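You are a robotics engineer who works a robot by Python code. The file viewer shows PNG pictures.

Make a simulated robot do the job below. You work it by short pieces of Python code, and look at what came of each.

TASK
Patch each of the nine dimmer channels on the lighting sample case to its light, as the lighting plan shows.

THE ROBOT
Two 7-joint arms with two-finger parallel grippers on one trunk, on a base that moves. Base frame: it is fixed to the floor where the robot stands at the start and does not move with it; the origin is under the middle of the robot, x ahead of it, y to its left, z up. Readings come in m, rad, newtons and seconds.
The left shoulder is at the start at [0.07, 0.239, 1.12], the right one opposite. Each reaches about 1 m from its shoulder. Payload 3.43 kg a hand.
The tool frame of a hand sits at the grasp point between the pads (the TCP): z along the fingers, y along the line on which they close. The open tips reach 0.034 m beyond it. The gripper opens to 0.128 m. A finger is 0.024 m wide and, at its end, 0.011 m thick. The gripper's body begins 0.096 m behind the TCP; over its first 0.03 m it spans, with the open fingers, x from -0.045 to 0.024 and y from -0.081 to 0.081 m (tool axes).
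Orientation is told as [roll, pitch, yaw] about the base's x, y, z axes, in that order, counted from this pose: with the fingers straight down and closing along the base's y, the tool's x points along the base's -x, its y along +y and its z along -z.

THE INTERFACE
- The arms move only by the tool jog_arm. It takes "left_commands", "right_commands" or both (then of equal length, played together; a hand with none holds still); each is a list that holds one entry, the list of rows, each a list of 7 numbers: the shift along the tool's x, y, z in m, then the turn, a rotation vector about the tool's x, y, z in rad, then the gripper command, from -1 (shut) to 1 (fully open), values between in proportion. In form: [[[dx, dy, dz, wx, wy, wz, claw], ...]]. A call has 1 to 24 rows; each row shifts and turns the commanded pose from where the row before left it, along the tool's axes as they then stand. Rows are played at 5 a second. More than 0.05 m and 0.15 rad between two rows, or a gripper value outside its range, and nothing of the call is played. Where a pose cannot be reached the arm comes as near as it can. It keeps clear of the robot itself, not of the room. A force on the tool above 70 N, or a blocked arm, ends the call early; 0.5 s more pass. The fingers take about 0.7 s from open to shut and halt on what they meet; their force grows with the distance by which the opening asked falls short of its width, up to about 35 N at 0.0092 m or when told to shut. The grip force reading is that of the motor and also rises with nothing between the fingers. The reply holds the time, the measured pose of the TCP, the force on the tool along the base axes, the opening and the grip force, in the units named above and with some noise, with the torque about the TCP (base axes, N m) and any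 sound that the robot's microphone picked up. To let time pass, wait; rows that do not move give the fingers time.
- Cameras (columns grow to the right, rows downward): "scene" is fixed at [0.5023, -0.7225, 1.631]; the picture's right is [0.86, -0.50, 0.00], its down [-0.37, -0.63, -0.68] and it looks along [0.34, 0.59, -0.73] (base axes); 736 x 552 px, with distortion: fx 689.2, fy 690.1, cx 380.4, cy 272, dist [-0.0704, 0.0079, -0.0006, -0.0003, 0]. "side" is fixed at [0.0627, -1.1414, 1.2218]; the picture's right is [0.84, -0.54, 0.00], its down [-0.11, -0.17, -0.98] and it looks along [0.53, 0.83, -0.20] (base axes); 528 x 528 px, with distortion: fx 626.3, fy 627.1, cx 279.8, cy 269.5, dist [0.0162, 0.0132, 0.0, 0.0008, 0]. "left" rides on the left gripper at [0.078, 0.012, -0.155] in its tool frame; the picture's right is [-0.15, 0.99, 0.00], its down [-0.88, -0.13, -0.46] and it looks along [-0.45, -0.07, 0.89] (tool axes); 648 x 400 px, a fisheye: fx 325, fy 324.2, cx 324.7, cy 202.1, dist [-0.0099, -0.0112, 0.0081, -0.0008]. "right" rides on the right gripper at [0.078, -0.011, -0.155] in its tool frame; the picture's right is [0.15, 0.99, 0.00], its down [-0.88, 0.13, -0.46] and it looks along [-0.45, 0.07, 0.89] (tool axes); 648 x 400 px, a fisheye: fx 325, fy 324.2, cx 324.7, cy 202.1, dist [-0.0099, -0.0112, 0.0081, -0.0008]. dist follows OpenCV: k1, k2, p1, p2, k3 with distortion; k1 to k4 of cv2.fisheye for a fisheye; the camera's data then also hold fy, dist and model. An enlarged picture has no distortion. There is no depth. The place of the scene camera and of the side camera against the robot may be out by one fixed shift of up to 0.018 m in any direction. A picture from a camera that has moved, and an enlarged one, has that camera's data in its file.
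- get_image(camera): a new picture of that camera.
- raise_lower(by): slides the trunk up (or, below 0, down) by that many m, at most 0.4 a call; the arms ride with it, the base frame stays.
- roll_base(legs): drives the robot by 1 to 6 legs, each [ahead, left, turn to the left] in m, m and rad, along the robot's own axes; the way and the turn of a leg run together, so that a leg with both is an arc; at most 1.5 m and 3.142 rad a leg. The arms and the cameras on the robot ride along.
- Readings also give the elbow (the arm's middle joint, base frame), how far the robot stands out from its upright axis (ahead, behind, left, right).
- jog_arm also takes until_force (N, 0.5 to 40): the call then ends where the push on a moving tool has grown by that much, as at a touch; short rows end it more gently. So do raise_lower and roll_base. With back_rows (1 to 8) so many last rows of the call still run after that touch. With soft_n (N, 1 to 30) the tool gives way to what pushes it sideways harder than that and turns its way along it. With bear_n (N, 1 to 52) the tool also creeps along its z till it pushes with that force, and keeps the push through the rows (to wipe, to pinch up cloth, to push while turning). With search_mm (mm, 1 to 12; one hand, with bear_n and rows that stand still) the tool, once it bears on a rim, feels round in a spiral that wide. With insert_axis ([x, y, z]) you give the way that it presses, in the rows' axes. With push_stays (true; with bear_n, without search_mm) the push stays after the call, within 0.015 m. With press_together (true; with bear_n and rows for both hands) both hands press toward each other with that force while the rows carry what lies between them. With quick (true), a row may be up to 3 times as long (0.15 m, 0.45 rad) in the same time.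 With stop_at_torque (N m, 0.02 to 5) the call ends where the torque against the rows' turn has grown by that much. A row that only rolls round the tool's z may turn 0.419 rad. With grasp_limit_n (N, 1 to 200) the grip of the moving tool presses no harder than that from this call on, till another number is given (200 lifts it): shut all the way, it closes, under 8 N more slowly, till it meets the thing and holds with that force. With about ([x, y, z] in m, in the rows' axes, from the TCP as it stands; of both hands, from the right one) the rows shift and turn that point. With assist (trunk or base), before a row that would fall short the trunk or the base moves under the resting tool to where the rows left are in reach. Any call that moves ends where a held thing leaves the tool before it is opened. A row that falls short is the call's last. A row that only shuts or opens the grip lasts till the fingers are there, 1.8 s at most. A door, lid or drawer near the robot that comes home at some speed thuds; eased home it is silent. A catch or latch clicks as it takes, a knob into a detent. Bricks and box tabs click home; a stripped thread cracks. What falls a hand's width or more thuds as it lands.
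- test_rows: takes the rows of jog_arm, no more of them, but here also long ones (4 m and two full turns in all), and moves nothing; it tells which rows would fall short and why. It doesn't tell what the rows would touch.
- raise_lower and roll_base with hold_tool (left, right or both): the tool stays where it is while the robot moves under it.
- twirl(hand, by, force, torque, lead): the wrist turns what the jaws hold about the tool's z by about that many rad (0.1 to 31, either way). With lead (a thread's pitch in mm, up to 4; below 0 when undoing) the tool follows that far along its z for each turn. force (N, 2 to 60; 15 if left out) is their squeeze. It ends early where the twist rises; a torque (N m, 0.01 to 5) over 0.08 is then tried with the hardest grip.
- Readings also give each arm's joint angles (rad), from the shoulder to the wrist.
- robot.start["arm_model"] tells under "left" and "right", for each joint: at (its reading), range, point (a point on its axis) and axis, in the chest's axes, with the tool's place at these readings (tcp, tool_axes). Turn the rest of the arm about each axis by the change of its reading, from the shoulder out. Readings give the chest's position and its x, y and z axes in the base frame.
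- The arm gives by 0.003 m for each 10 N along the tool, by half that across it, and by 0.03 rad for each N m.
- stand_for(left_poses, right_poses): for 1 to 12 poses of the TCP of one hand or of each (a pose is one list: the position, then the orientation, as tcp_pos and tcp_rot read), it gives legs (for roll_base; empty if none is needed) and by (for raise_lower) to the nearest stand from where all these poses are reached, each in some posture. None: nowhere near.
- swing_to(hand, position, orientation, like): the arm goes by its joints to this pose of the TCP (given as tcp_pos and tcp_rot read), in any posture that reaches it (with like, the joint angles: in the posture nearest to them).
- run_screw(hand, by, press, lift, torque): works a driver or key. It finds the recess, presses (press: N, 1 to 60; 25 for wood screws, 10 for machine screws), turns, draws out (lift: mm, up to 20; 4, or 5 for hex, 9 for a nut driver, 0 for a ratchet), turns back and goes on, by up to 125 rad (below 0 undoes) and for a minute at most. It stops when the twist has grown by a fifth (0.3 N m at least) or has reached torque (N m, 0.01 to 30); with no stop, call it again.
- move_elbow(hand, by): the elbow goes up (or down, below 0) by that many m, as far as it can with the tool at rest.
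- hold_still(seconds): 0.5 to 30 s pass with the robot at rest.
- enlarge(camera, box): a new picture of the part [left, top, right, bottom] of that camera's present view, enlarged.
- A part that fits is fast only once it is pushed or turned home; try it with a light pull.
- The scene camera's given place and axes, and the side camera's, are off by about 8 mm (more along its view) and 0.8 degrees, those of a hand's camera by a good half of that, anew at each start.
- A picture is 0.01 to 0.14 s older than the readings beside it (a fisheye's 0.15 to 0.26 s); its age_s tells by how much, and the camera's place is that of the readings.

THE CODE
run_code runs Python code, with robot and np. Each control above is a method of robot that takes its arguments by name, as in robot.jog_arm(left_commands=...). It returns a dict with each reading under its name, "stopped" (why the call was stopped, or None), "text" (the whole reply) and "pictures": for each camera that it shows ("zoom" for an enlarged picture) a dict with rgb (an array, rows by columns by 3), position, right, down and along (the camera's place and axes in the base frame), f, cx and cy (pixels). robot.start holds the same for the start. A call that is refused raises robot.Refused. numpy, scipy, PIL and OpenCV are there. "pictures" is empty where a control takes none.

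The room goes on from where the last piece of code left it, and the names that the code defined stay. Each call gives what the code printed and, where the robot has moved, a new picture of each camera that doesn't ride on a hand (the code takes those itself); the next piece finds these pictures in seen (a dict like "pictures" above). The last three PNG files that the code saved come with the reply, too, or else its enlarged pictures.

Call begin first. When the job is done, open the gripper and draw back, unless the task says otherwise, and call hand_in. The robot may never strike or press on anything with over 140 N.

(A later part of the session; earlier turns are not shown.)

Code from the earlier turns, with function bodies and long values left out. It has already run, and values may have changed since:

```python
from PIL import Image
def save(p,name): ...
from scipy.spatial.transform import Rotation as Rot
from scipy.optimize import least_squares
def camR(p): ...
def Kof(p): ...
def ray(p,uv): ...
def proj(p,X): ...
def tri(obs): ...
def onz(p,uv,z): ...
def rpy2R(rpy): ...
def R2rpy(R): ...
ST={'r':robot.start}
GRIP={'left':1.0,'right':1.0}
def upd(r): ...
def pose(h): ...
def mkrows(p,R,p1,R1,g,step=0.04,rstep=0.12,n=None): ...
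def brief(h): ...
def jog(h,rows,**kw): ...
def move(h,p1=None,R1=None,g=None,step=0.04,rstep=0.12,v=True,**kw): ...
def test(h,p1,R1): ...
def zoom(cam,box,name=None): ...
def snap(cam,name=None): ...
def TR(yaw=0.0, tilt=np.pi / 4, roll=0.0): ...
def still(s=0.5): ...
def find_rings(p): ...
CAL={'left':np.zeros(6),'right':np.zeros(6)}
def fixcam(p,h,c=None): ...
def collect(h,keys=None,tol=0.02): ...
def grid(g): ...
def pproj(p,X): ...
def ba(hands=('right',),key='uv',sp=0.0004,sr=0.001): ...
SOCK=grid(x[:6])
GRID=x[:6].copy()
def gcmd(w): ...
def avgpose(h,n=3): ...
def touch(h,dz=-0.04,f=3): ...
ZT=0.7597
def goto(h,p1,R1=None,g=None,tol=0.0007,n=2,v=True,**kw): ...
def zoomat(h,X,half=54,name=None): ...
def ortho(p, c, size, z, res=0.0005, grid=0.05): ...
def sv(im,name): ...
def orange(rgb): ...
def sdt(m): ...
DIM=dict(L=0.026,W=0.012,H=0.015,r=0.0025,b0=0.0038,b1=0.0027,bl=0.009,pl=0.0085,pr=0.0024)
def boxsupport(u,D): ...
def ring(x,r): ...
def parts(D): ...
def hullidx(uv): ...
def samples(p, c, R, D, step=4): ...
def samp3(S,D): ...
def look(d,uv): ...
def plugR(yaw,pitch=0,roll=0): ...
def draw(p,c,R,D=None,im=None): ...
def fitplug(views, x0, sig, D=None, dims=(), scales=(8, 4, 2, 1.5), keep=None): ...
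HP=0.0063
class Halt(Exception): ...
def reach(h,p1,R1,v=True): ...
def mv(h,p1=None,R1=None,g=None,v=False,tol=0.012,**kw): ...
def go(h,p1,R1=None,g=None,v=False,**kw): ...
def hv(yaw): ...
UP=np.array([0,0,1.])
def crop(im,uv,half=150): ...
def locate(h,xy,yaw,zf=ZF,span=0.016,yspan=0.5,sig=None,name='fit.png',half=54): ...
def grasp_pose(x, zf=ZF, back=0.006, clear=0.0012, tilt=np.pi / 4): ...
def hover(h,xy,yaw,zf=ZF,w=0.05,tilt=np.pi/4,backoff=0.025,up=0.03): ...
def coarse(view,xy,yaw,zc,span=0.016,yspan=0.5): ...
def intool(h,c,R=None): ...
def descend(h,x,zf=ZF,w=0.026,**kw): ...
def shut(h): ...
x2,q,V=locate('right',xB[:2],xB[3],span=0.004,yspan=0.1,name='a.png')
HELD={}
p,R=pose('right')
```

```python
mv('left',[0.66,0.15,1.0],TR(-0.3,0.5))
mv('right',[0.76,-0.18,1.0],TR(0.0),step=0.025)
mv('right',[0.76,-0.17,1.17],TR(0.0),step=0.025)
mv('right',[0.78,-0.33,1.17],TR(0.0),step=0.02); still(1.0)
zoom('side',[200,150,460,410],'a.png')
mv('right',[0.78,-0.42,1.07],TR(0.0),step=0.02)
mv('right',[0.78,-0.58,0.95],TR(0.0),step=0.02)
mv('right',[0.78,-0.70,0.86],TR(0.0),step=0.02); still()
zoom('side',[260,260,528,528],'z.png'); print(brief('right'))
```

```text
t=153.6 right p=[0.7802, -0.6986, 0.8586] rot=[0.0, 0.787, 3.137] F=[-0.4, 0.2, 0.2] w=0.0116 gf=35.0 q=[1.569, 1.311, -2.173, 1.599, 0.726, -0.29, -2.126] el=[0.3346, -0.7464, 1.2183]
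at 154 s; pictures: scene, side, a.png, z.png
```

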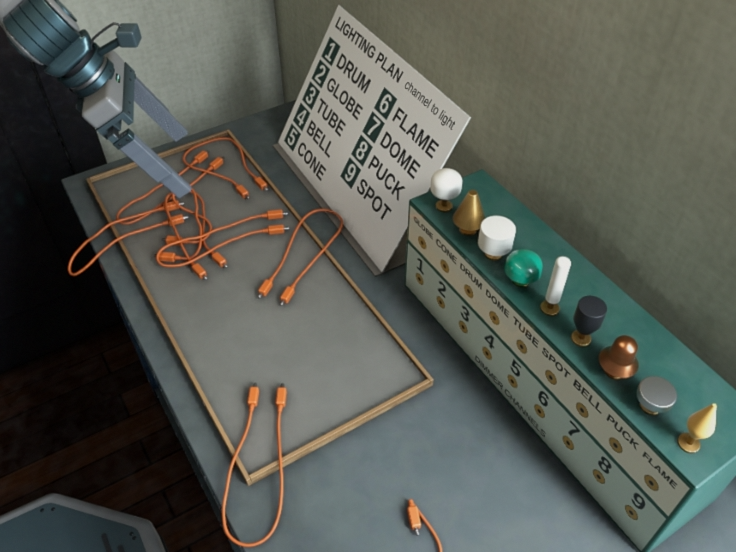

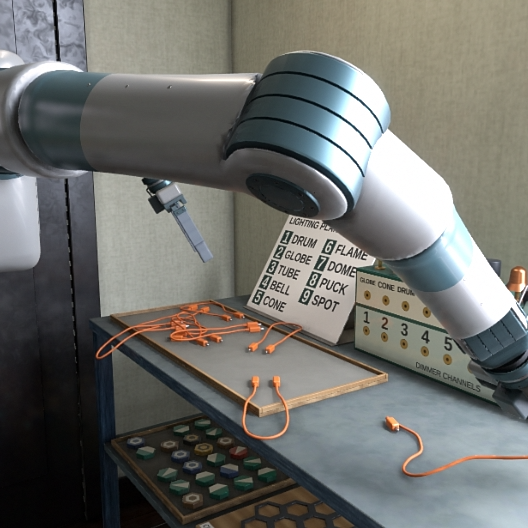

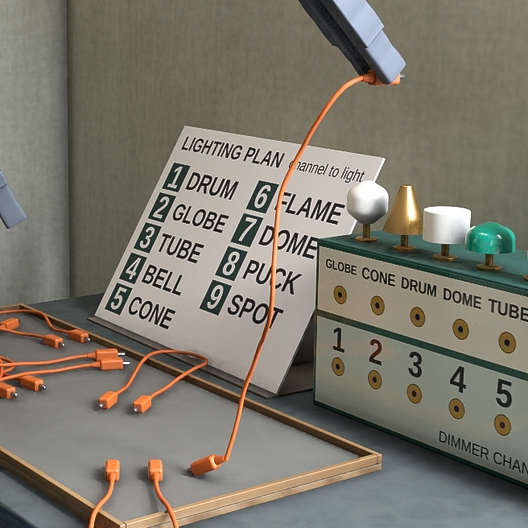

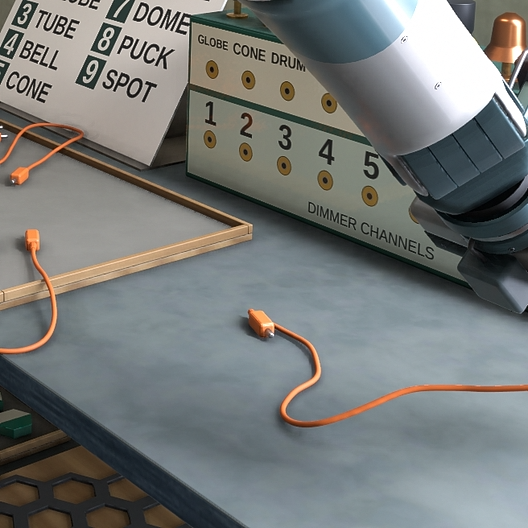

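```python
za=zoom('scene',[355,462,475,552],'a.png'); zb=zoom('side',[352,385,440,473],'b.png')
```

```text
at 154 s; pictures: a.png, b.png
```

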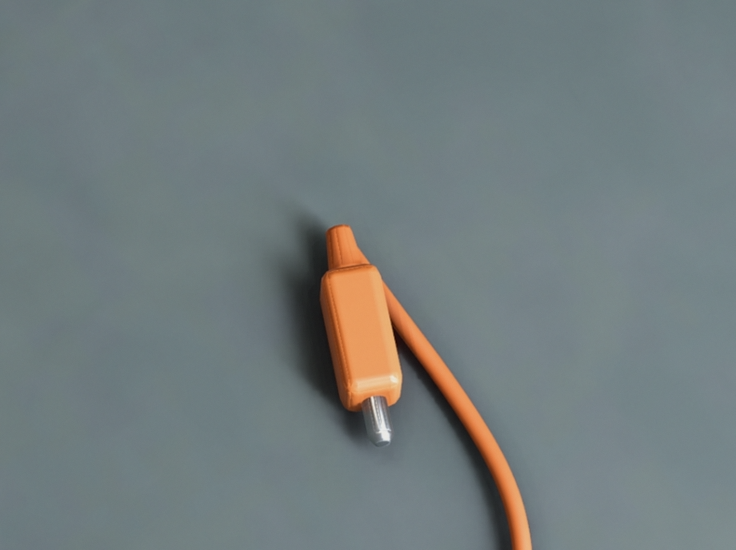

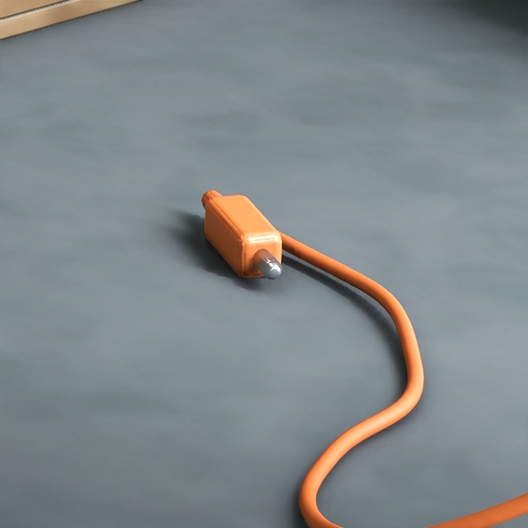

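```python
PYAW=GRID[3]; NRM=hv(PYAW); LAT=hv(PYAW+np.pi/2)
TIP=DIM['L']/2+DIM['pl']
def held_world(h):
    p,R=pose(h); c,Rp=HELD[h]; return p+R@c,R@Rp
def ypr(R): return Rot.from_matrix(R).as_euler('ZYX')
def tool_for(h,tip,yaw=None,pitch=0.):
    # tool pose that puts the held pin tip at 'tip', pin along the panel normal, fingers closing level
    yaw=PYAW if yaw is None else yaw
    c,Rp=HELD[h]; a=Rp[:,0]
    tilt=np.arctan2(a[2],a[0])   # pin angle in the tool's xz plane
    R=TR(yaw,tilt-pitch)
    return tip-R@(c+a*TIP),R
def fit_held(h,name=None,sig=(.002,.0006,.0004,.008,.03,.001),update=True):
    c,Rp=held_world(h); V=zoomat(h,c+Rp[:,0]*0.005)
    keep=lambda Q:(Q[:,0]>DIM['L']/2-0.0022)|(Q[:,0]<-DIM['L']/2-0.0002)
    x0=np.r_[c,ypr(Rp)]
    x,q,(c2,R2,D)=fitplug([V],x0,sig,scales=(5,2,1.5),keep=keep)
    print('held shift',((x-x0)[:3]*1000).round(1),'mm',(x-x0)[3:].round(3),'q',round(q,2))
    if update: HELD[h]=intool(h,c2,R2)
    V['im']=draw(V,c2,R2)
    if name: sv(V['im'],name)
    return V,q
def panel_fix(h,key,views=()):
    # shift of the socket grid as this camera now sees it
    p=fixcam(snap(h),h); obs=[]; row,c=key
    uv0=proj(p,SOCK[key]); vs=list(views)
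    for du in(-85,85):
        u0=np.clip(uv0[0]+du-85,0,648-170); v0=np.clip(uv0[1]-(135 if row=='b' else 60),0,230)
        vs.append(fixcam(zoom(h,[u0,v0,u0+170,v0+170]),h))
    for z in vs:
        for g in find_rings(z):
            d=ray(z,g['uv']); ds={k:np.linalg.norm(np.cross(SOCK[k]-z['position'],d)) for k in SOCK}; k=min(ds,key=ds.get)
            if ds[k]<0.008: obs.append((z,k,g['uv']))
    S0_=SOCK[key]
    def f(x,k): return S0_+x[:3]+Rot.from_rotvec(x[3:]).apply(SOCK[k]-S0_)
    def res(x): return np.concatenate([(pproj(z,f(x,k))[0]-uv)/0.5 for z,k,uv in obs]+[x[:3]/0.0015,x[3:]/0.003])
    s=least_squares(res,np.zeros(6),x_scale=0.001,loss='soft_l1')
    print('panel',sorted(set(k[0]+str(k[1]) for _,k,_ in obs)),'shift mm',(s.x[:3]*1000).round(1),'rot',s.x[3:].round(4),'rms',round(float(np.std(s.fun)),2))
    return S0_+s.x[:3],len(obs)
def tipoff(h,S):
    c,Rp=held_world(h); d=c+Rp[:,0]*TIP-S; return np.array([d@NRM,d@LAT,d[2]])
key=('b',8)
p,R=tool_for('right',SOCK[key]-0.06*NRM+0.02*UP); mv('right',p,R,step=0.025)
p,R=tool_for('right',SOCK[key]-0.014*NRM); go('right',p,R,step=0.02,v=True)
V,q=fit_held('right','a.png'); S,n=panel_fix('right',key,[V]); print(tipoff('right',S)*1000, HELD['right'][0],ypr(held_world('right')[1]))
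snap('right','r.png')
```

```text
t=159.8 right p=[0.8941, -0.5232, 0.8423] rot=[0.003, 0.779, -3.103] F=[-0.1, 0.1, 0.3] w=0.0116 gf=35.2 q=[1.452, 0.937, -2.021, 1.52, 0.602, -0.511, -1.859] el=[0.4724, -0.6668, 1.1874] err [ 0.0001  0.0011 -0.0012] 0.007
held shift [ 2.2 -1.7 -0.2] mm [-0.002  0.021  0.   ] q 0.74
panel ['b6', 'b7', 'b8', 't7', 't8', 't9'] shift mm [-0.2 -0.2 -0.1] rot [-0.0006 -0.0001  0.0001] rms 0.12
[-11.7354  -0.5088  -2.0264] [-0.004   0.0015  0.0363] [ 0.0395  0.0272 -0.0018]
at 160 s; pictures: scene, side, a.png, r.png
```

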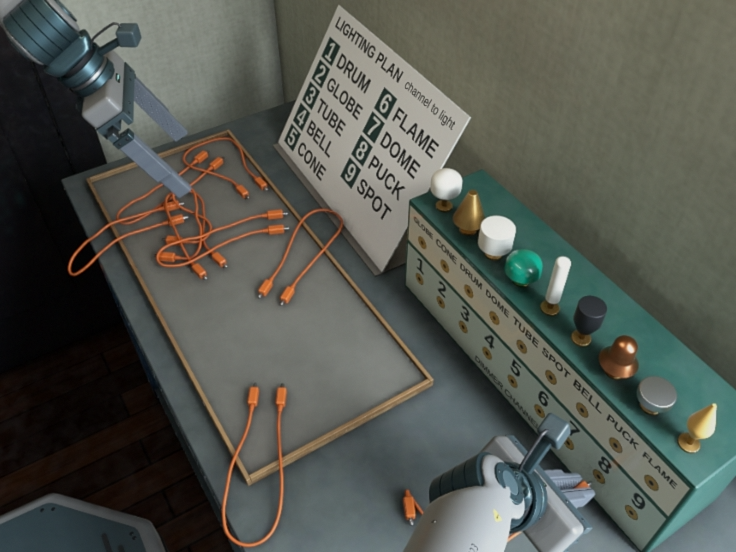

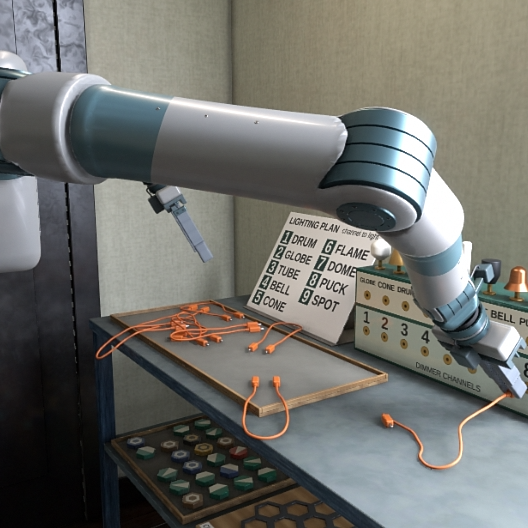

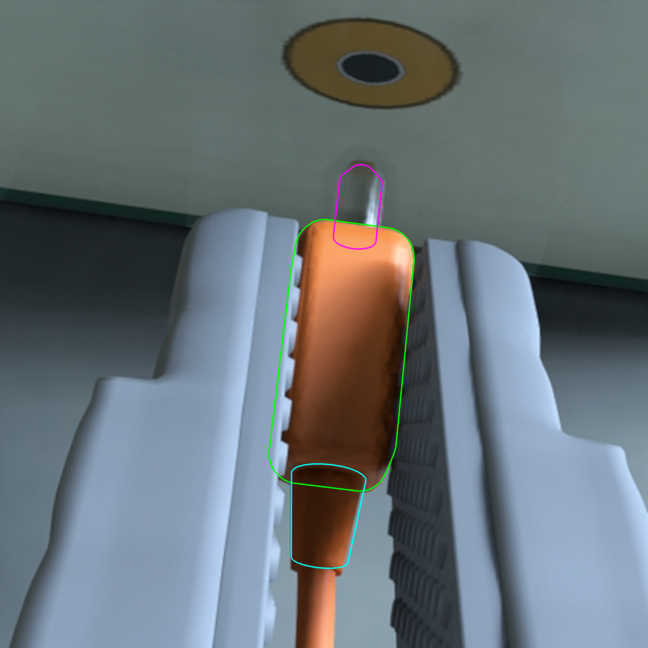

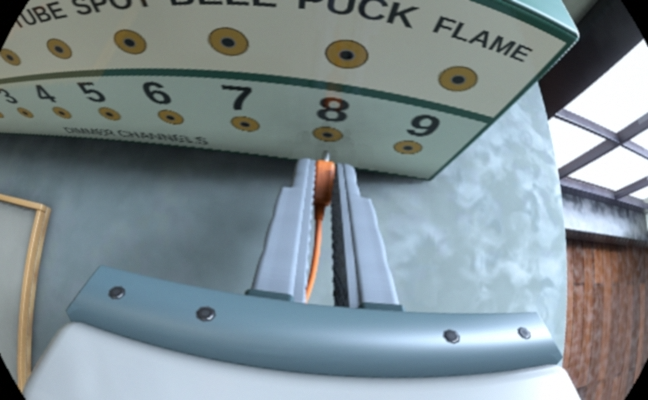

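```python
def camtool(h):
    p=snap(h); t,R=pose(h); Rc=camR(p).T
    return R.T@(p['position']-t), Rot.from_matrix(R.T@Rc).as_rotvec()
for i in range(3):
    print(camtool('right'),ST['r']['right_tcp_pos'],ST['r']['right_tcp_rot'],ST['r']['right_joint angles']); still()
print(camtool('left'))
print(ST['r']['text'])
```

```text
(array([ 0.0768, -0.0116, -0.1558]), array([-0.3919, -0.3339,  1.3973])) [0.8941, -0.5232, 0.8423] [0.003, 0.779, -3.103] [1.452, 0.937, -2.021, 1.52, 0.602, -0.511, -1.859]
(array([ 0.0767, -0.0116, -0.1557]), array([-0.392 , -0.334 ,  1.3974])) [0.894, -0.5232, 0.8423] [0.003, 0.779, -3.103] [1.452, 0.937, -2.021, 1.52, 0.604, -0.511, -1.859]
(array([ 0.0767, -0.0117, -0.1557]), array([-0.392 , -0.334 ,  1.3974])) [0.894, -0.5233, 0.8423] [0.003, 0.779, -3.103] [1.452, 0.937, -2.021, 1.52, 0.604, -0.511, -1.859]
(array([ 0.0792,  0.0142, -0.1537]), array([-0.3508, -0.4064,  1.684 ]))
time: 161.3
left_tcp_pos: [0.6591, 0.1462, 0.999]
left_tcp_rot: [-0.005, 0.506, 2.84]
left_contact_force: [0.2, 0.5, 0.8]
left_mean force: [-0.31, -0.14, -0.09]
left_wrist_torque: [0.01, -0.02, -0.01]
left_gripper_width: 0.1279
left_grip_force: 0.1
left_joint angles: [1.911, 1.002, -2.098, 2.393, 1.016, -1.07, -1.894]
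left_elbow: [0.4432, 0.4857, 1.3066]
right_tcp_pos: [0.894, -0.5232, 0.8423]
right_tcp_rot: [0.003, 0.779, -3.103]
right_contact_force: [0.7, -0.4, -1.0]
right_mean force: [0.12, -0.37, -0.18]
right_wrist_torque: [0.01, 0.0, 0.03]
right_gripper_width: 0.0116
right_grip_force: 34.8
right_joint angles: [1.452, 0.937, -2.021, 1.52, 0.604, -0.511, -1.859]
right_elbow: [0.4724, -0.6668, 1.1874]
trunk travel left (down, up): [-0.718, 0.222]
robot x, y, heading: [0.132, -0.0997, -0.001]
stands out: [0.799, 0.299, 0.664, 0.649]
chest position: [0.1329, -0.1007, 1.237]
chest axes: [[1.0, 0.0, -0.0038], [0.0, 1.0, 0.0003], [0.0038, -0.0003, 1.0]]
at 161 s; pictures: scene, side
```

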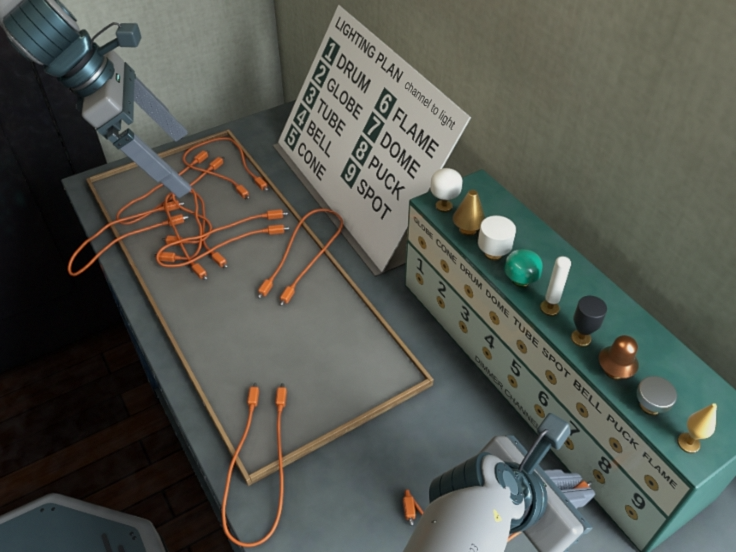

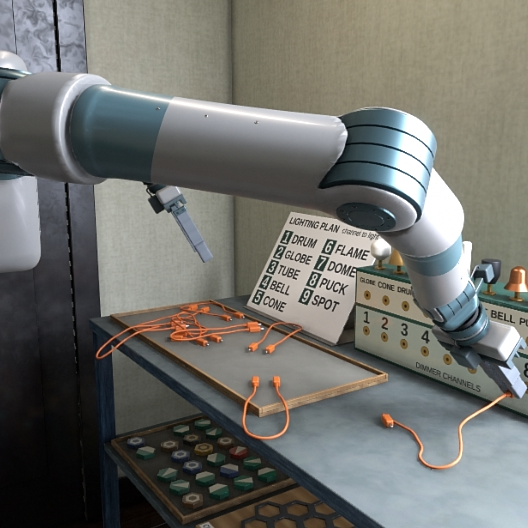

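```python
import glob,os
fs=sorted(glob.glob('*_zoom.png'),key=lambda s:int(s.split('_')[0]))
print(fs[-16:])
for f in fs[-14:-8]: print(f,Image.open(f).info)
```

```text
[]
at 161 s; pictures: none, as the robot has not moved
```

```python
print(os.getcwd(),os.listdir('.')[:40])
```

```text
/workdir/runs/start0 ['now.json', '.link', 'r.png', 'fit.png', '.new', 'a.png', '.mark', '.shown', 'z3.png', 'z1.png', 'n.png', 'o1.png', 'l.png', 'z.png', 'printed.txt', 'pics', 'z2.png', 'b.png']
at 161 s; pictures: none, as the robot has not moved
```

```python
fs=sorted(glob.glob('pics/*_zoom.png'),key=lambda s:int(os.path.basename(s).split('_')[0]))
print(len(fs))
for f in fs[-14:-8]: print(f,Image.open(f).info)
```

```text
162
pics/278_zoom.png {}
pics/281_zoom.png {}
pics/292_zoom.png {}
pics/296_zoom.png {}
pics/305_zoom.png {}
pics/313_zoom.png {}
at 161 s; pictures: none, as the robot has not moved
```

```python
MOUNT={'right':(np.array([0.078,-0.011,-0.155]),Rot.from_rotvec([-0.392,-0.334,1.3974]).as_matrix()),
       'left':(np.array([0.078,0.012,-0.155]),Rot.from_rotvec([-0.3508,-0.4064,1.684]).as_matrix())}
def vpose(h,V):
    # tool pose as this (corrected) picture implies it
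    t,Rm=MOUNT[h]; c=CAL[h]
    Rc=camR(V).T@Rot.from_rotvec(c[3:]).as_matrix().T; pos=V['position']-Rc@c[:3]
    R=Rc@Rm.T; return pos-R@t,R
def set_held(h,V,c,Rp):
    p,R=vpose(h,V); HELD[h]=(R.T@(c-p),R.T@Rp)
def held_in(h,V):
    p,R=vpose(h,V); c,Rp=HELD[h]; return p+R@c,R@Rp
def fit_held(h,name=None,sig=(.0015,.0006,.0002,.006,.02,.001),update=True):
    c,Rp=held_world(h); V=zoomat(h,c+Rp[:,0]*0.005); c,Rp=held_in(h,V)
    keep=lambda Q:(Q[:,0]>DIM['L']/2-0.0022)|(Q[:,0]<-DIM['L']/2-0.0002)
    x0=np.r_[c,ypr(Rp)]
    x,q,(c2,R2,D)=fitplug([V],x0,sig,scales=(5,2,1.5),keep=keep)
    print('held shift',((x-x0)[:3]*1000).round(1),'mm',(x-x0)[3:].round(3),'q',round(q,2))
    if update: set_held(h,V,c2,R2)
    V['im']=draw(V,c2,R2)
    if name: sv(V['im'],name)
    return V,q
def tipoff(h,V,S):
    c,Rp=held_in(h,V); d=c+Rp[:,0]*TIP-S; return np.array([d@NRM,d@LAT,d[2]])
def rel(h,d,step=0.01,**kw):
    p,R=pose(h); return jog(h,mkrows(p,R,p+np.array(d),R,GRIP[h],step),**kw)
HELD['right']=(np.array([-0.0057,-0.0005,0.0343]),TR(0).T)
V,q=fit_held('right'); S,n=panel_fix('right',key,[V]); o=tipoff('right',V,S); print(o*1000,HELD['right'][0],ypr(held_in('right',V)[1]))
rel('right',(-0.004-o[0])*NRM-o[1]*LAT-o[2]*UP); still(0.7)
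V,q=fit_held('right','a.png'); S,n=panel_fix('right',key,[V]); o=tipoff('right',V,S); print(o*1000,brief('right'))
uv=proj(snap('scene'),S); zoom('scene',[uv[0]-75,uv[1]-45,uv[0]+45,uv[1]+45],'b.png')
```

```text
held shift [ 4.1 -2.4 -0.1] mm [0.001 0.015 0.   ] q 0.75
panel ['b6', 'b7', 'b8', 't7', 't8', 't9'] shift mm [-0.3 -0.2 -0.1] rot [-0.0009 -0.      0.0001] rms 0.14
[-11.7762  -0.5218  -2.1308] [-0.0029  0.002   0.0372] [ 0.0371  0.0211 -0.0021]
held shift [ 0.  -0.1 -0.1] mm [-0.     0.015  0.   ] q 0.74
panel ['b6', 'b7', 'b8', 't7', 't8', 't9'] shift mm [ 0.1 -0.7 -0.4] rot [-0.0003  0.0002  0.0019] rms 0.23
[-4.4507  0.1427 -0.2569] t=162.7 right p=[0.9025, -0.5224, 0.8441] rot=[0.003, 0.779, -3.103] F=[0.2, 0.2, -0.5] w=0.0116 gf=35.3 q=[1.461, 0.922, -2.03, 1.497, 0.627, -0.503, -1.873] el=[0.4768, -0.6631, 1.1925]
at 163 s; pictures: scene, side, a.png, b.png
```

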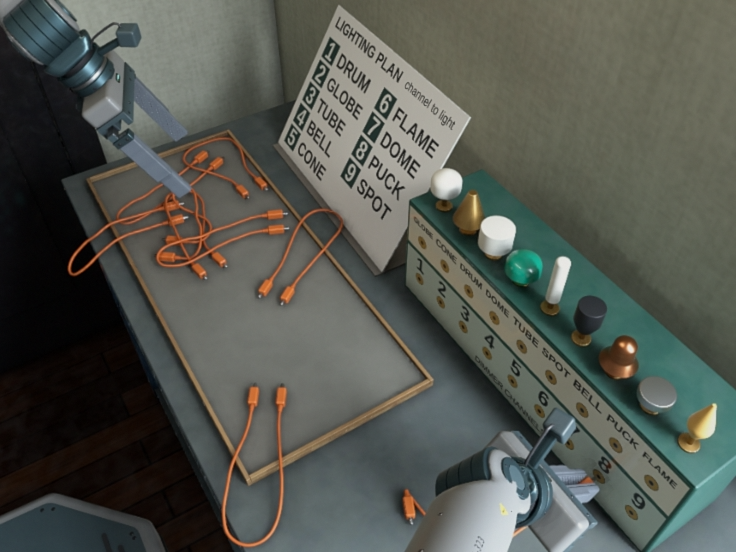

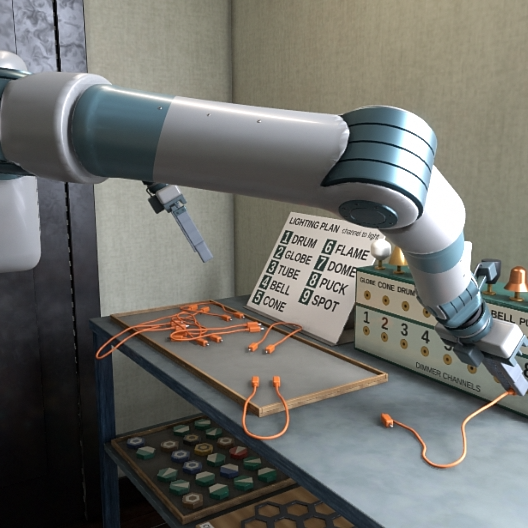

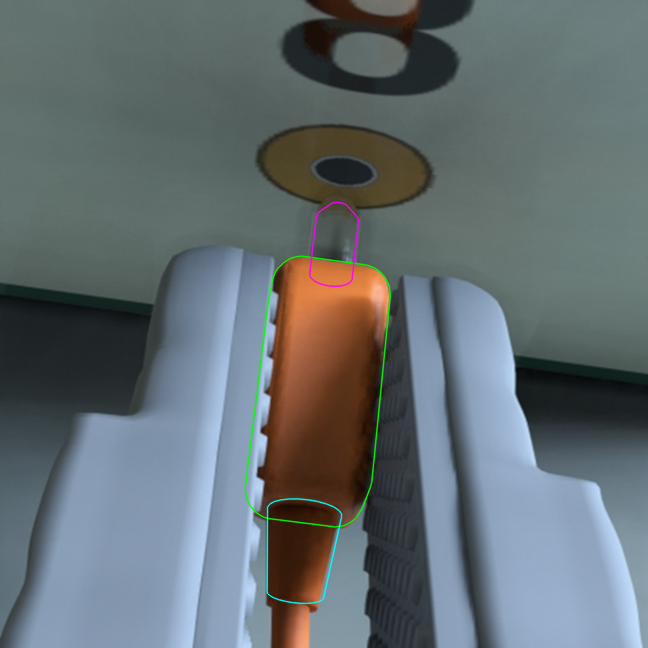

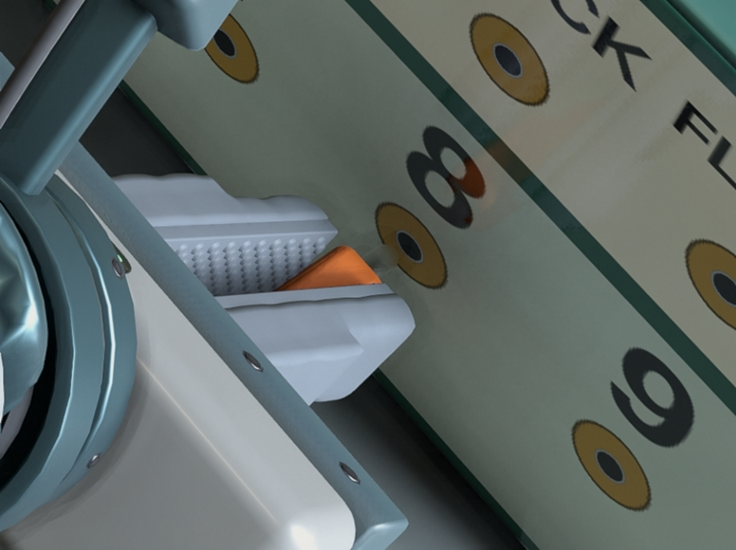

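```python
def nominal(sgn):
    a=np.radians(8.38)*sgn; t=np.radians(27.0)
    Rz=Rot.from_euler('z',a).as_matrix()
    Rm=Rz@np.array([[0,1,0],[-np.cos(t),0,-np.sin(t)],[-np.sin(t),0,np.cos(t)]]).T
    return Rz@np.array([0.0788,0,-0.155]),Rm
for h,s in(('right',-1),('left',1)):
    print(nominal(s)[0],Rot.from_matrix(nominal(s)[1]).as_rotvec(),Rot.from_matrix(MOUNT[h][1]@nominal(s)[1].T).as_rotvec())
def mf(h): return np.array(ST['r'].get(h+'_mean force',ST['r'][h+'_contact_force']))
still(); F0=mf('right'); p0=pose('right')[0]
for i in range(16):
    rel('right',0.001*NRM); still(0.5); F=mf('right')-F0
    print(i+1,((pose('right')[0]-p0)*1000).round(1),F.round(1),ST['r']['right_wrist_torque'],[l for l in ST['r']['text'].split('\n') if 'sound' in l or 'click' in l])
    if np.linalg.norm(F)>7: break
V,q=fit_held('right','a.png',update=False)
```

```text
[ 0.078  -0.0115 -0.155 ] [-0.3882 -0.3352  1.3962] [-0.0036 -0.0013  0.0007]
[ 0.078   0.0115 -0.155 ] [-0.3486 -0.4037  1.6817] [-0.0001 -0.0029  0.0026]
1 [2.1 0.1 0.6] [-0.  -0.  -0.2] [0.01, -0.01, -0.01] []
2 [2.1 0.2 0.6] [-0.2 -0.3 -0. ] [-0.03, 0.02, 0.02] []
3 [ 3.1 -0.1  1.3] [-0.5 -0.4  0.1] [0.0, -0.03, -0.02] []
4 [4.3 0.  0.2] [ 0.  -0.   0.1] [-0.01, -0.01, 0.01] []
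5 [4.3 0.  0.2] [-0.   0.1 -0.1] [0.0, 0.0, 0.06] []
6 [6.4 0.  1.7] [-0.  -0.4  0.2] [0.04, 0.02, 0.0] []
7 [ 6.8 -0.1  2. ] [-1.9 -0.1 -1. ] [0.0, 0.12, 0.03] []
8 [5.8 0.2 0.9] [-3.6 -0.9 -1.9] [0.0, 0.15, -0.02] []
9 [6.1 0.2 0.8] [-6.  -0.4 -1.4] [0.0, 0.23, 0.0] []
10 [ 8.6 -1.  -0.5] [-4.4 -1.3 -3.2] [-0.02, 0.25, -0.04] []
11 [10.6 -0.4 -0.2] [-5.3 -0.2 -3.2] [0.01, 0.24, -0.03] []
12 [10.9 -0.4 -0.2] [-5.3 -0.  -3. ] [-0.02, 0.29, 0.05] []
13 [ 8.9  0.2 -1.1] [-7.1  1.  -2.9] [-0.02, 0.3, 0.07] []
held shift [-0.   0.2 -0.1] mm [-0.001  0.022  0.   ] q 0.86
at 175 s; pictures: scene, side, a.png
```

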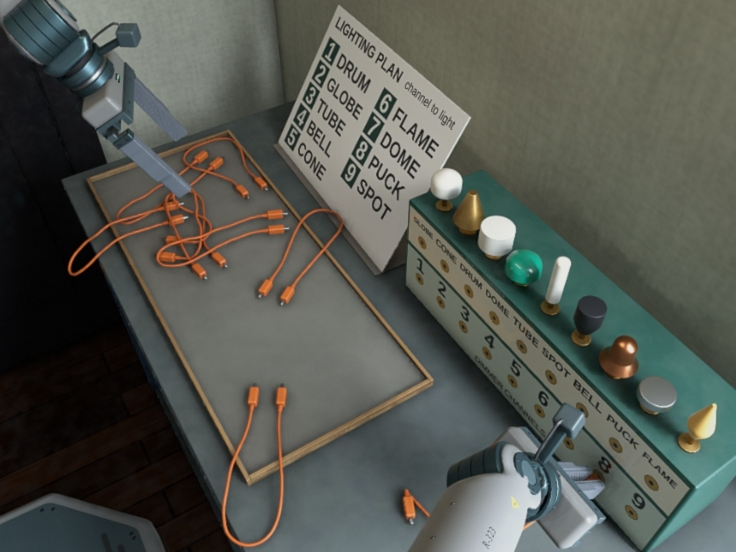

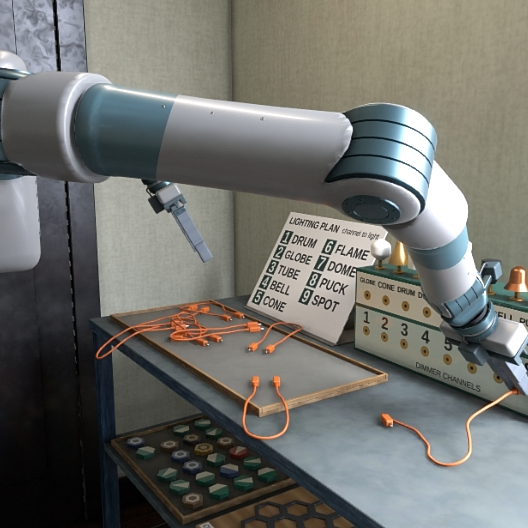

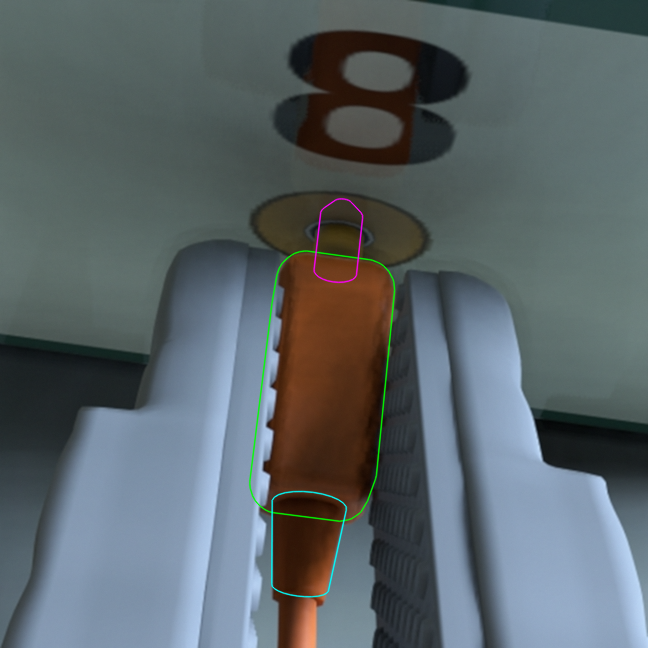

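```python
MOUNT={'right':nominal(-1),'left':nominal(1)}
def heard(r): return [l for l in r['text'].split('\n') if not l.startswith(('left','right','time','trunk','robot x','stands','chest'))]
rel('right',-0.001*UP); still()
for i in range(12):
    r=rel('right',0.001*NRM); hd=heard(r); r=still(0.5); F=mf('right')-F0
    print(i+1,((pose('right')[0]-p0)*1000).round(1),F.round(1),ST['r']['right_wrist_torque'],hd,heard(r))
    if np.linalg.norm(F)>15: break
V,q=fit_held('right','a.png',update=False); S,n=panel_fix('right',key,[V]); print(tipoff('right',V,S)*1000)
uv=proj(snap('scene'),S); zoom('scene',[uv[0]-75,uv[1]-45,uv[0]+45,uv[1]+45],'b.png')
```

```text
1 [ 9.8  0.9 -2.1] [-8.8  0.3 -0.7] [0.0, 0.33, 0.03] [] []
2 [10.2  0.7 -2.1] [-10.4   1.2  -0.8] [0.03, 0.32, 0.09] [] []
3 [ 9.6 -1.  -0.8] [-11.2   1.   -0.4] [0.04, 0.32, 0.05] [] []
4 [13.2 -0.9 -1.6] [-7.7  0.7 -1.6] [0.03, 0.32, 0.06] ['heard: snap'] []
5 [14.2 -0.3 -0.1] [-8.2  0.2 -0.8] [0.03, 0.28, 0.07] [] []
6 [14.6 -0.2 -0.1] [-9.  -0.1 -0.9] [0.02, 0.29, 0.03] [] []
7 [14.7 -0.3  0. ] [-11.7   0.7  -0.2] [0.03, 0.32, 0.04] [] []
8 [14.7 -0.3  0.1] [-15.    0.4  -0.2] [0.01, 0.39, 0.06] [] []
held shift [ 0.2  1.2 -0.1] mm [-0.     0.019  0.   ] q 0.96
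panel ['b6', 'b7', 't7', 't9'] shift mm [-0.6 -1.6 -0.5] rot [-0.     -0.0013 -0.0005] rms 0.33
[ 9.8314 -1.4397 -2.2392]
at 183 s; pictures: scene, side, a.png, b.png
```

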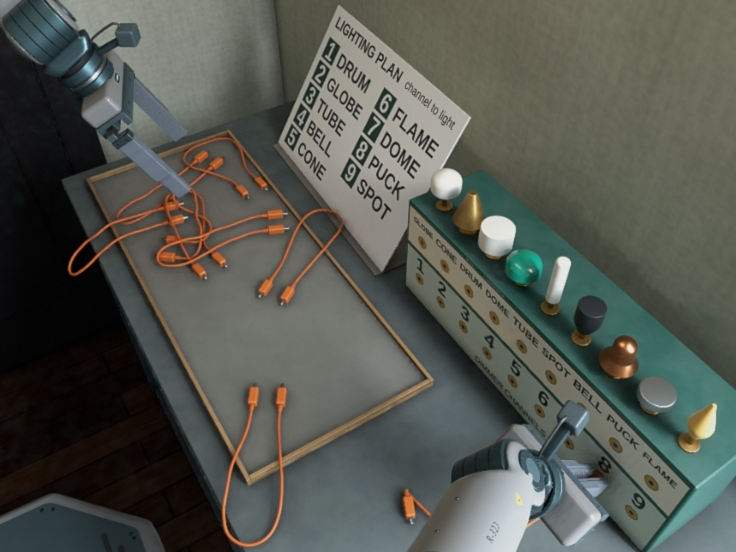

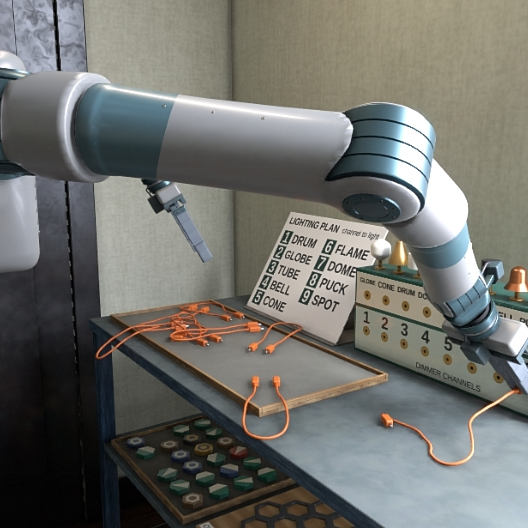

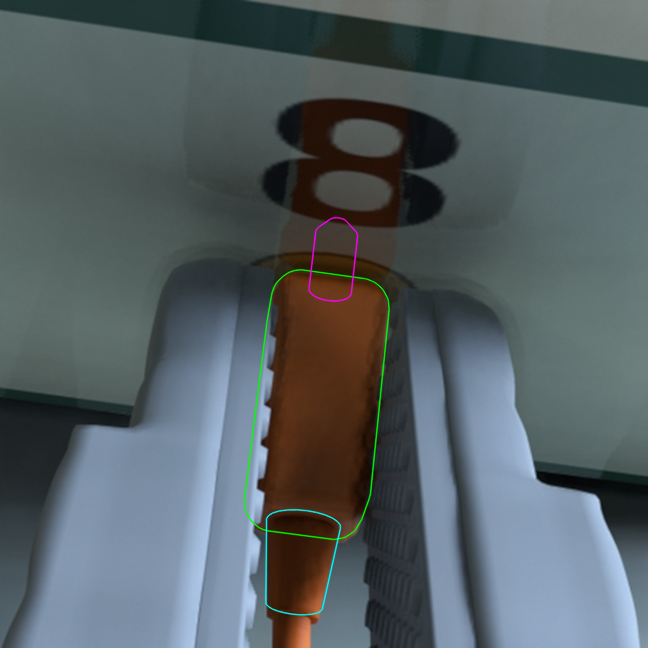

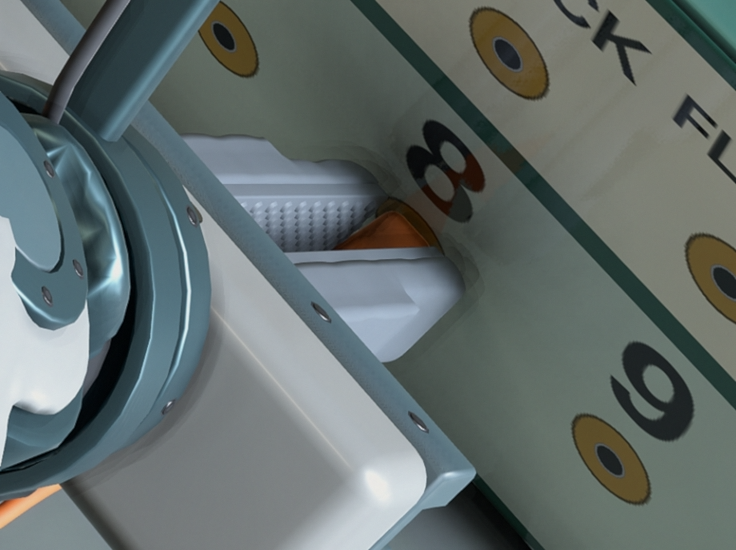

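```python
for i in range(9):
    rel('right',-0.001*NRM); r=still(0.5); F=mf('right')-F0
    print(i+1,((pose('right')[0]-p0)*1000).round(1),F.round(1),heard(r))
    if F[0]>1.5: break
rel('right',0.0007*NRM); still(); print(mf('right')-F0)
def setgrip(h,w):
    GRIP[h]=gcmd(w); r=jog(h,[[0,0,0,0,0,0,GRIP[h]]]*3); return r
r=setgrip('right',0.028); print(heard(r),ST['r']['right_gripper_width'])
r=rel('right',-0.035*NRM+0.04*UP); print(heard(r)); still()
V=zoomat('right',SOCK[key]-0.014*NRM,name='a.png')
snap('right','r.png')
```

```text
1 [14.7 -0.3  0. ] [-12.8  -0.   -0.5] []
2 [14.7 -0.2 -0.1] [-10.2   0.1  -1. ] []
3 [14.6 -0.2 -0.2] [-7.4 -0.5 -1.4] []
4 [14.6 -0.2 -0.2] [-6.8  0.2 -1.7] []
5 [14.6 -0.2 -0.2] [-4.8 -0.4 -1.5] []
6 [14.5 -0.2 -0.3] [-1.5 -1.  -2.1] []
7 [14.4 -0.2 -0.5] [ 2.1 -0.7 -2.1] []
[ 2.46 -0.35 -2.02]
[] 0.0281
[]
at 193 s; pictures: scene, side, a.png, r.png
```

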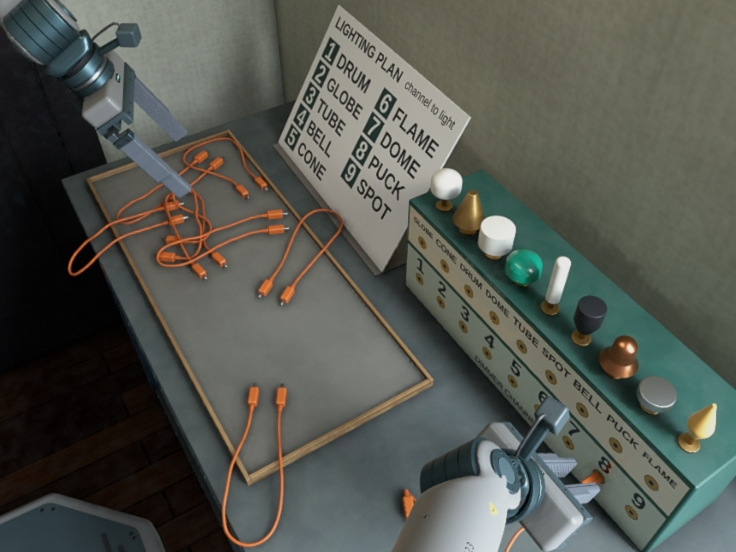

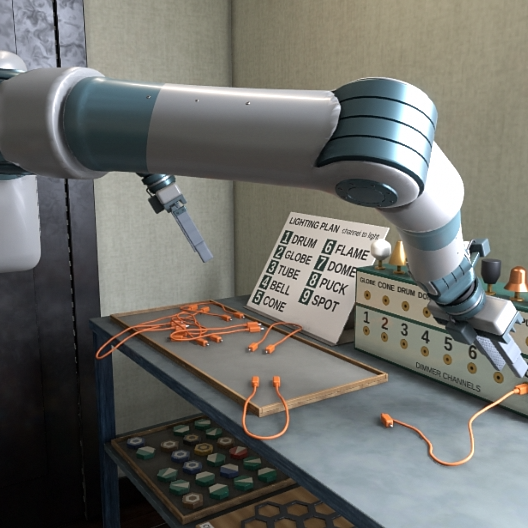

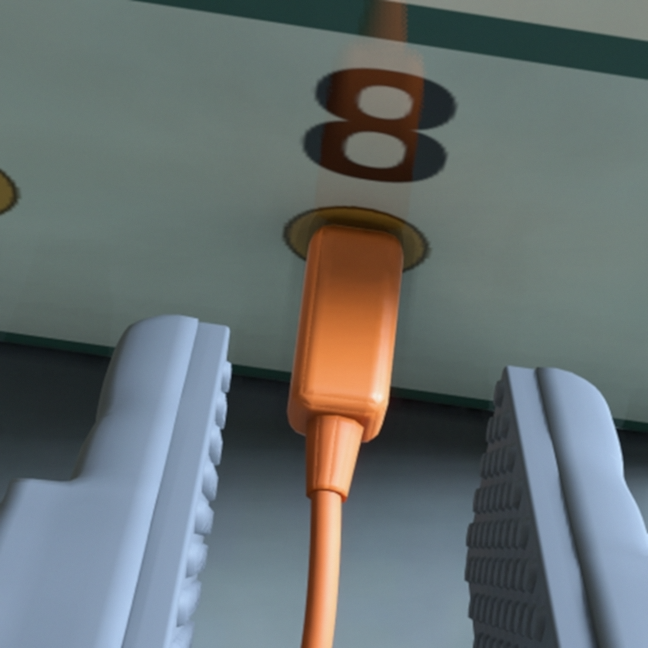

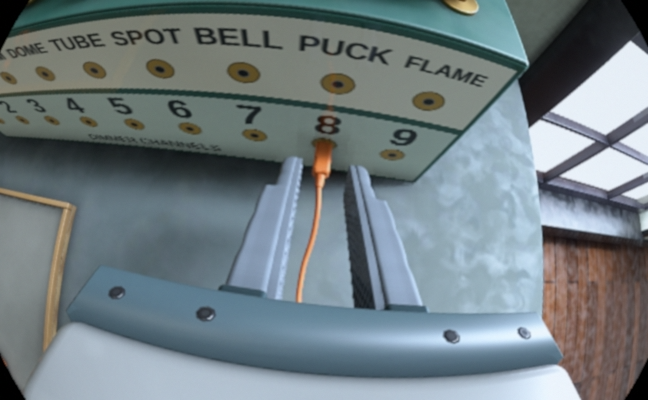

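```python
SC=snap('scene'); 
mv('right',[0.80,-0.5,0.92],TR(0,0.7))
mv('right',[0.66,-0.43,0.88],TR(-0.5,0.35),g=gcmd(0.09)); still()
g=onz(SC,(409,507),ZT+HP); print(g)
V=zoomat('right',g,half=90); sv(ortho(V,g,[0.16,0.16],ZT+HP,0.0003,0.02),'a.png')
x,q,V=locate('right',g[:2],-1.9,zf=ZT,span=0.025,yspan=0.8)
p,R=grasp_pose(x,ZT); reach('right',p,R); print(brief('right'))
```

```text
[ 0.7297 -0.4055  0.766 ]
locate [ 0.7377 -0.4175  0.766  -1.9753 -0.0001  0.0007] q 0.77 coarse 0.91
t=196.8 right p=[0.6592, -0.4295, 0.8792] rot=[0.008, 0.341, 2.646] F=[-0.1, 0.3, 0.2] w=0.0902 gf=0.0 q=[1.571, 0.986, -2.007, 2.196, 0.955, -1.307, -1.281] el=[0.46, -0.6785, 1.2281]
at 197 s; pictures: scene, side, a.png, fit.png
```

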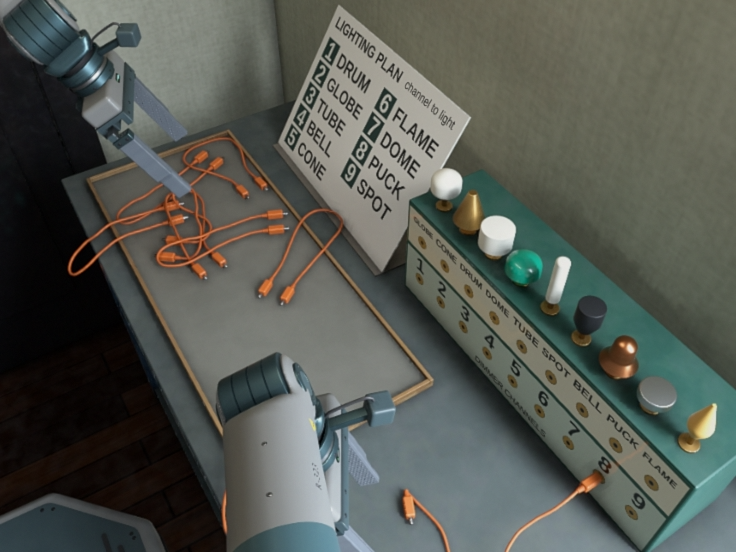

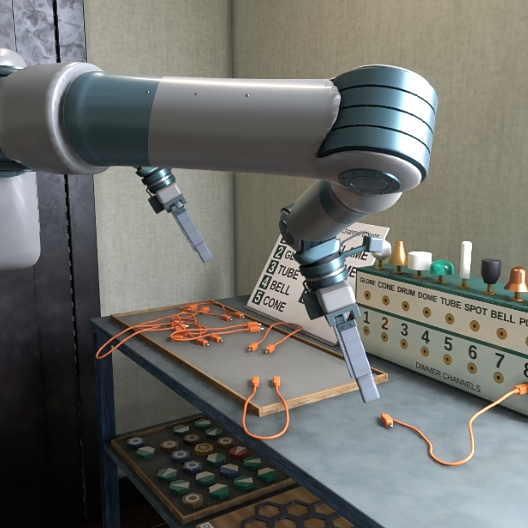

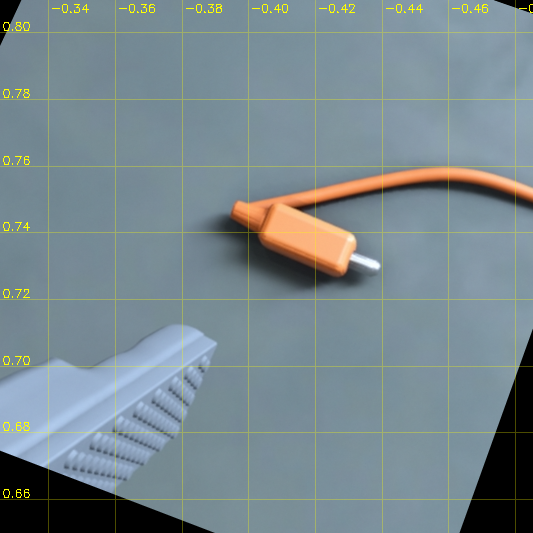

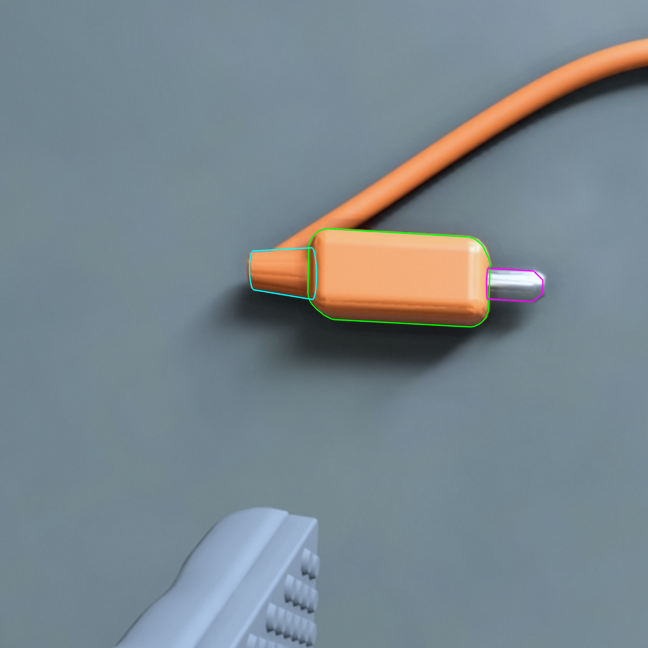

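```python
def vgrab(h,x,zf,fwd=0.0,clear=0.002,w=0.024,flip=False):
    R=TR(x[3]+(np.pi if flip else 0),0.0); p=np.array([x[0],x[1],zf+clear+0.034])+fwd*hv(x[3])
    mv(h,p+0.05*UP,R,g=gcmd(w)); mv(h,p+0.015*UP,R); still()
    V=zoomat(h,x[:3]); pv,_=vpose(h,V); d=p-pv
    rel(h,d,step=0.003,until_force=4); still(); print('vgrab F',ST['r'][h+'_contact_force']); shut(h)
    return p,R
def swing_about(h,pivot,ang,n=None,shift=np.zeros(3)):
    p,R=pose(h); n=n or int(np.ceil(abs(ang)/0.12)); rows=[]; pc,Rc=p,R
    for i in range(1,n+1):
        Q=Rot.from_euler('z',ang*i/n).as_matrix(); p1=pivot+Q@(p-pivot)+np.array(shift)*i/n; R1=Q@R
        rows+=mkrows(pc,Rc,p1,R1,GRIP[h],n=1); pc,Rc=p1,R1
    t=robot.test_rows(**{h+'_commands':[rows[:24]]})['text']
    if 'every row is in reach' not in t: print(t); raise Halt('reach')
    jog(h,rows)
mv('right',[0.72,-0.42,0.88],TR(-1.3,0.1))
vgrab('right',x,ZT,fwd=0.009,clear=0.004,w=0.022)
snap('right','a.png')
rel('right',0.004*UP)
piv=x[:3]-0.0234*hv(x[3])
swing_about('right',piv,-2.5,shift=[-0.02,0,0])
rel('right',-0.004*UP,step=0.002,until_force=3)
r=setgrip('right',0.035); print(heard(r)); rel('right',0.06*UP,step=0.02); print(brief('right'))
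snap('right','b.png')
```

```text
vgrab F [0.6, 1.0, 1.8]
shut w 0.012 gf 35.0 F [1.4, 1.4, 2.6]
[]
t=214.0 right p=[0.7176, -0.3679, 0.857] rot=[-0.001, -0.003, -1.338] F=[0.4, 0.3, -0.4] w=0.0348 gf=0.1 q=[1.26, 0.81, -1.522, 1.785, 1.318, -1.443, 2.323] el=[0.4993, -0.6237, 1.146]
at 214 s; pictures: scene, side, a.png, b.png
```

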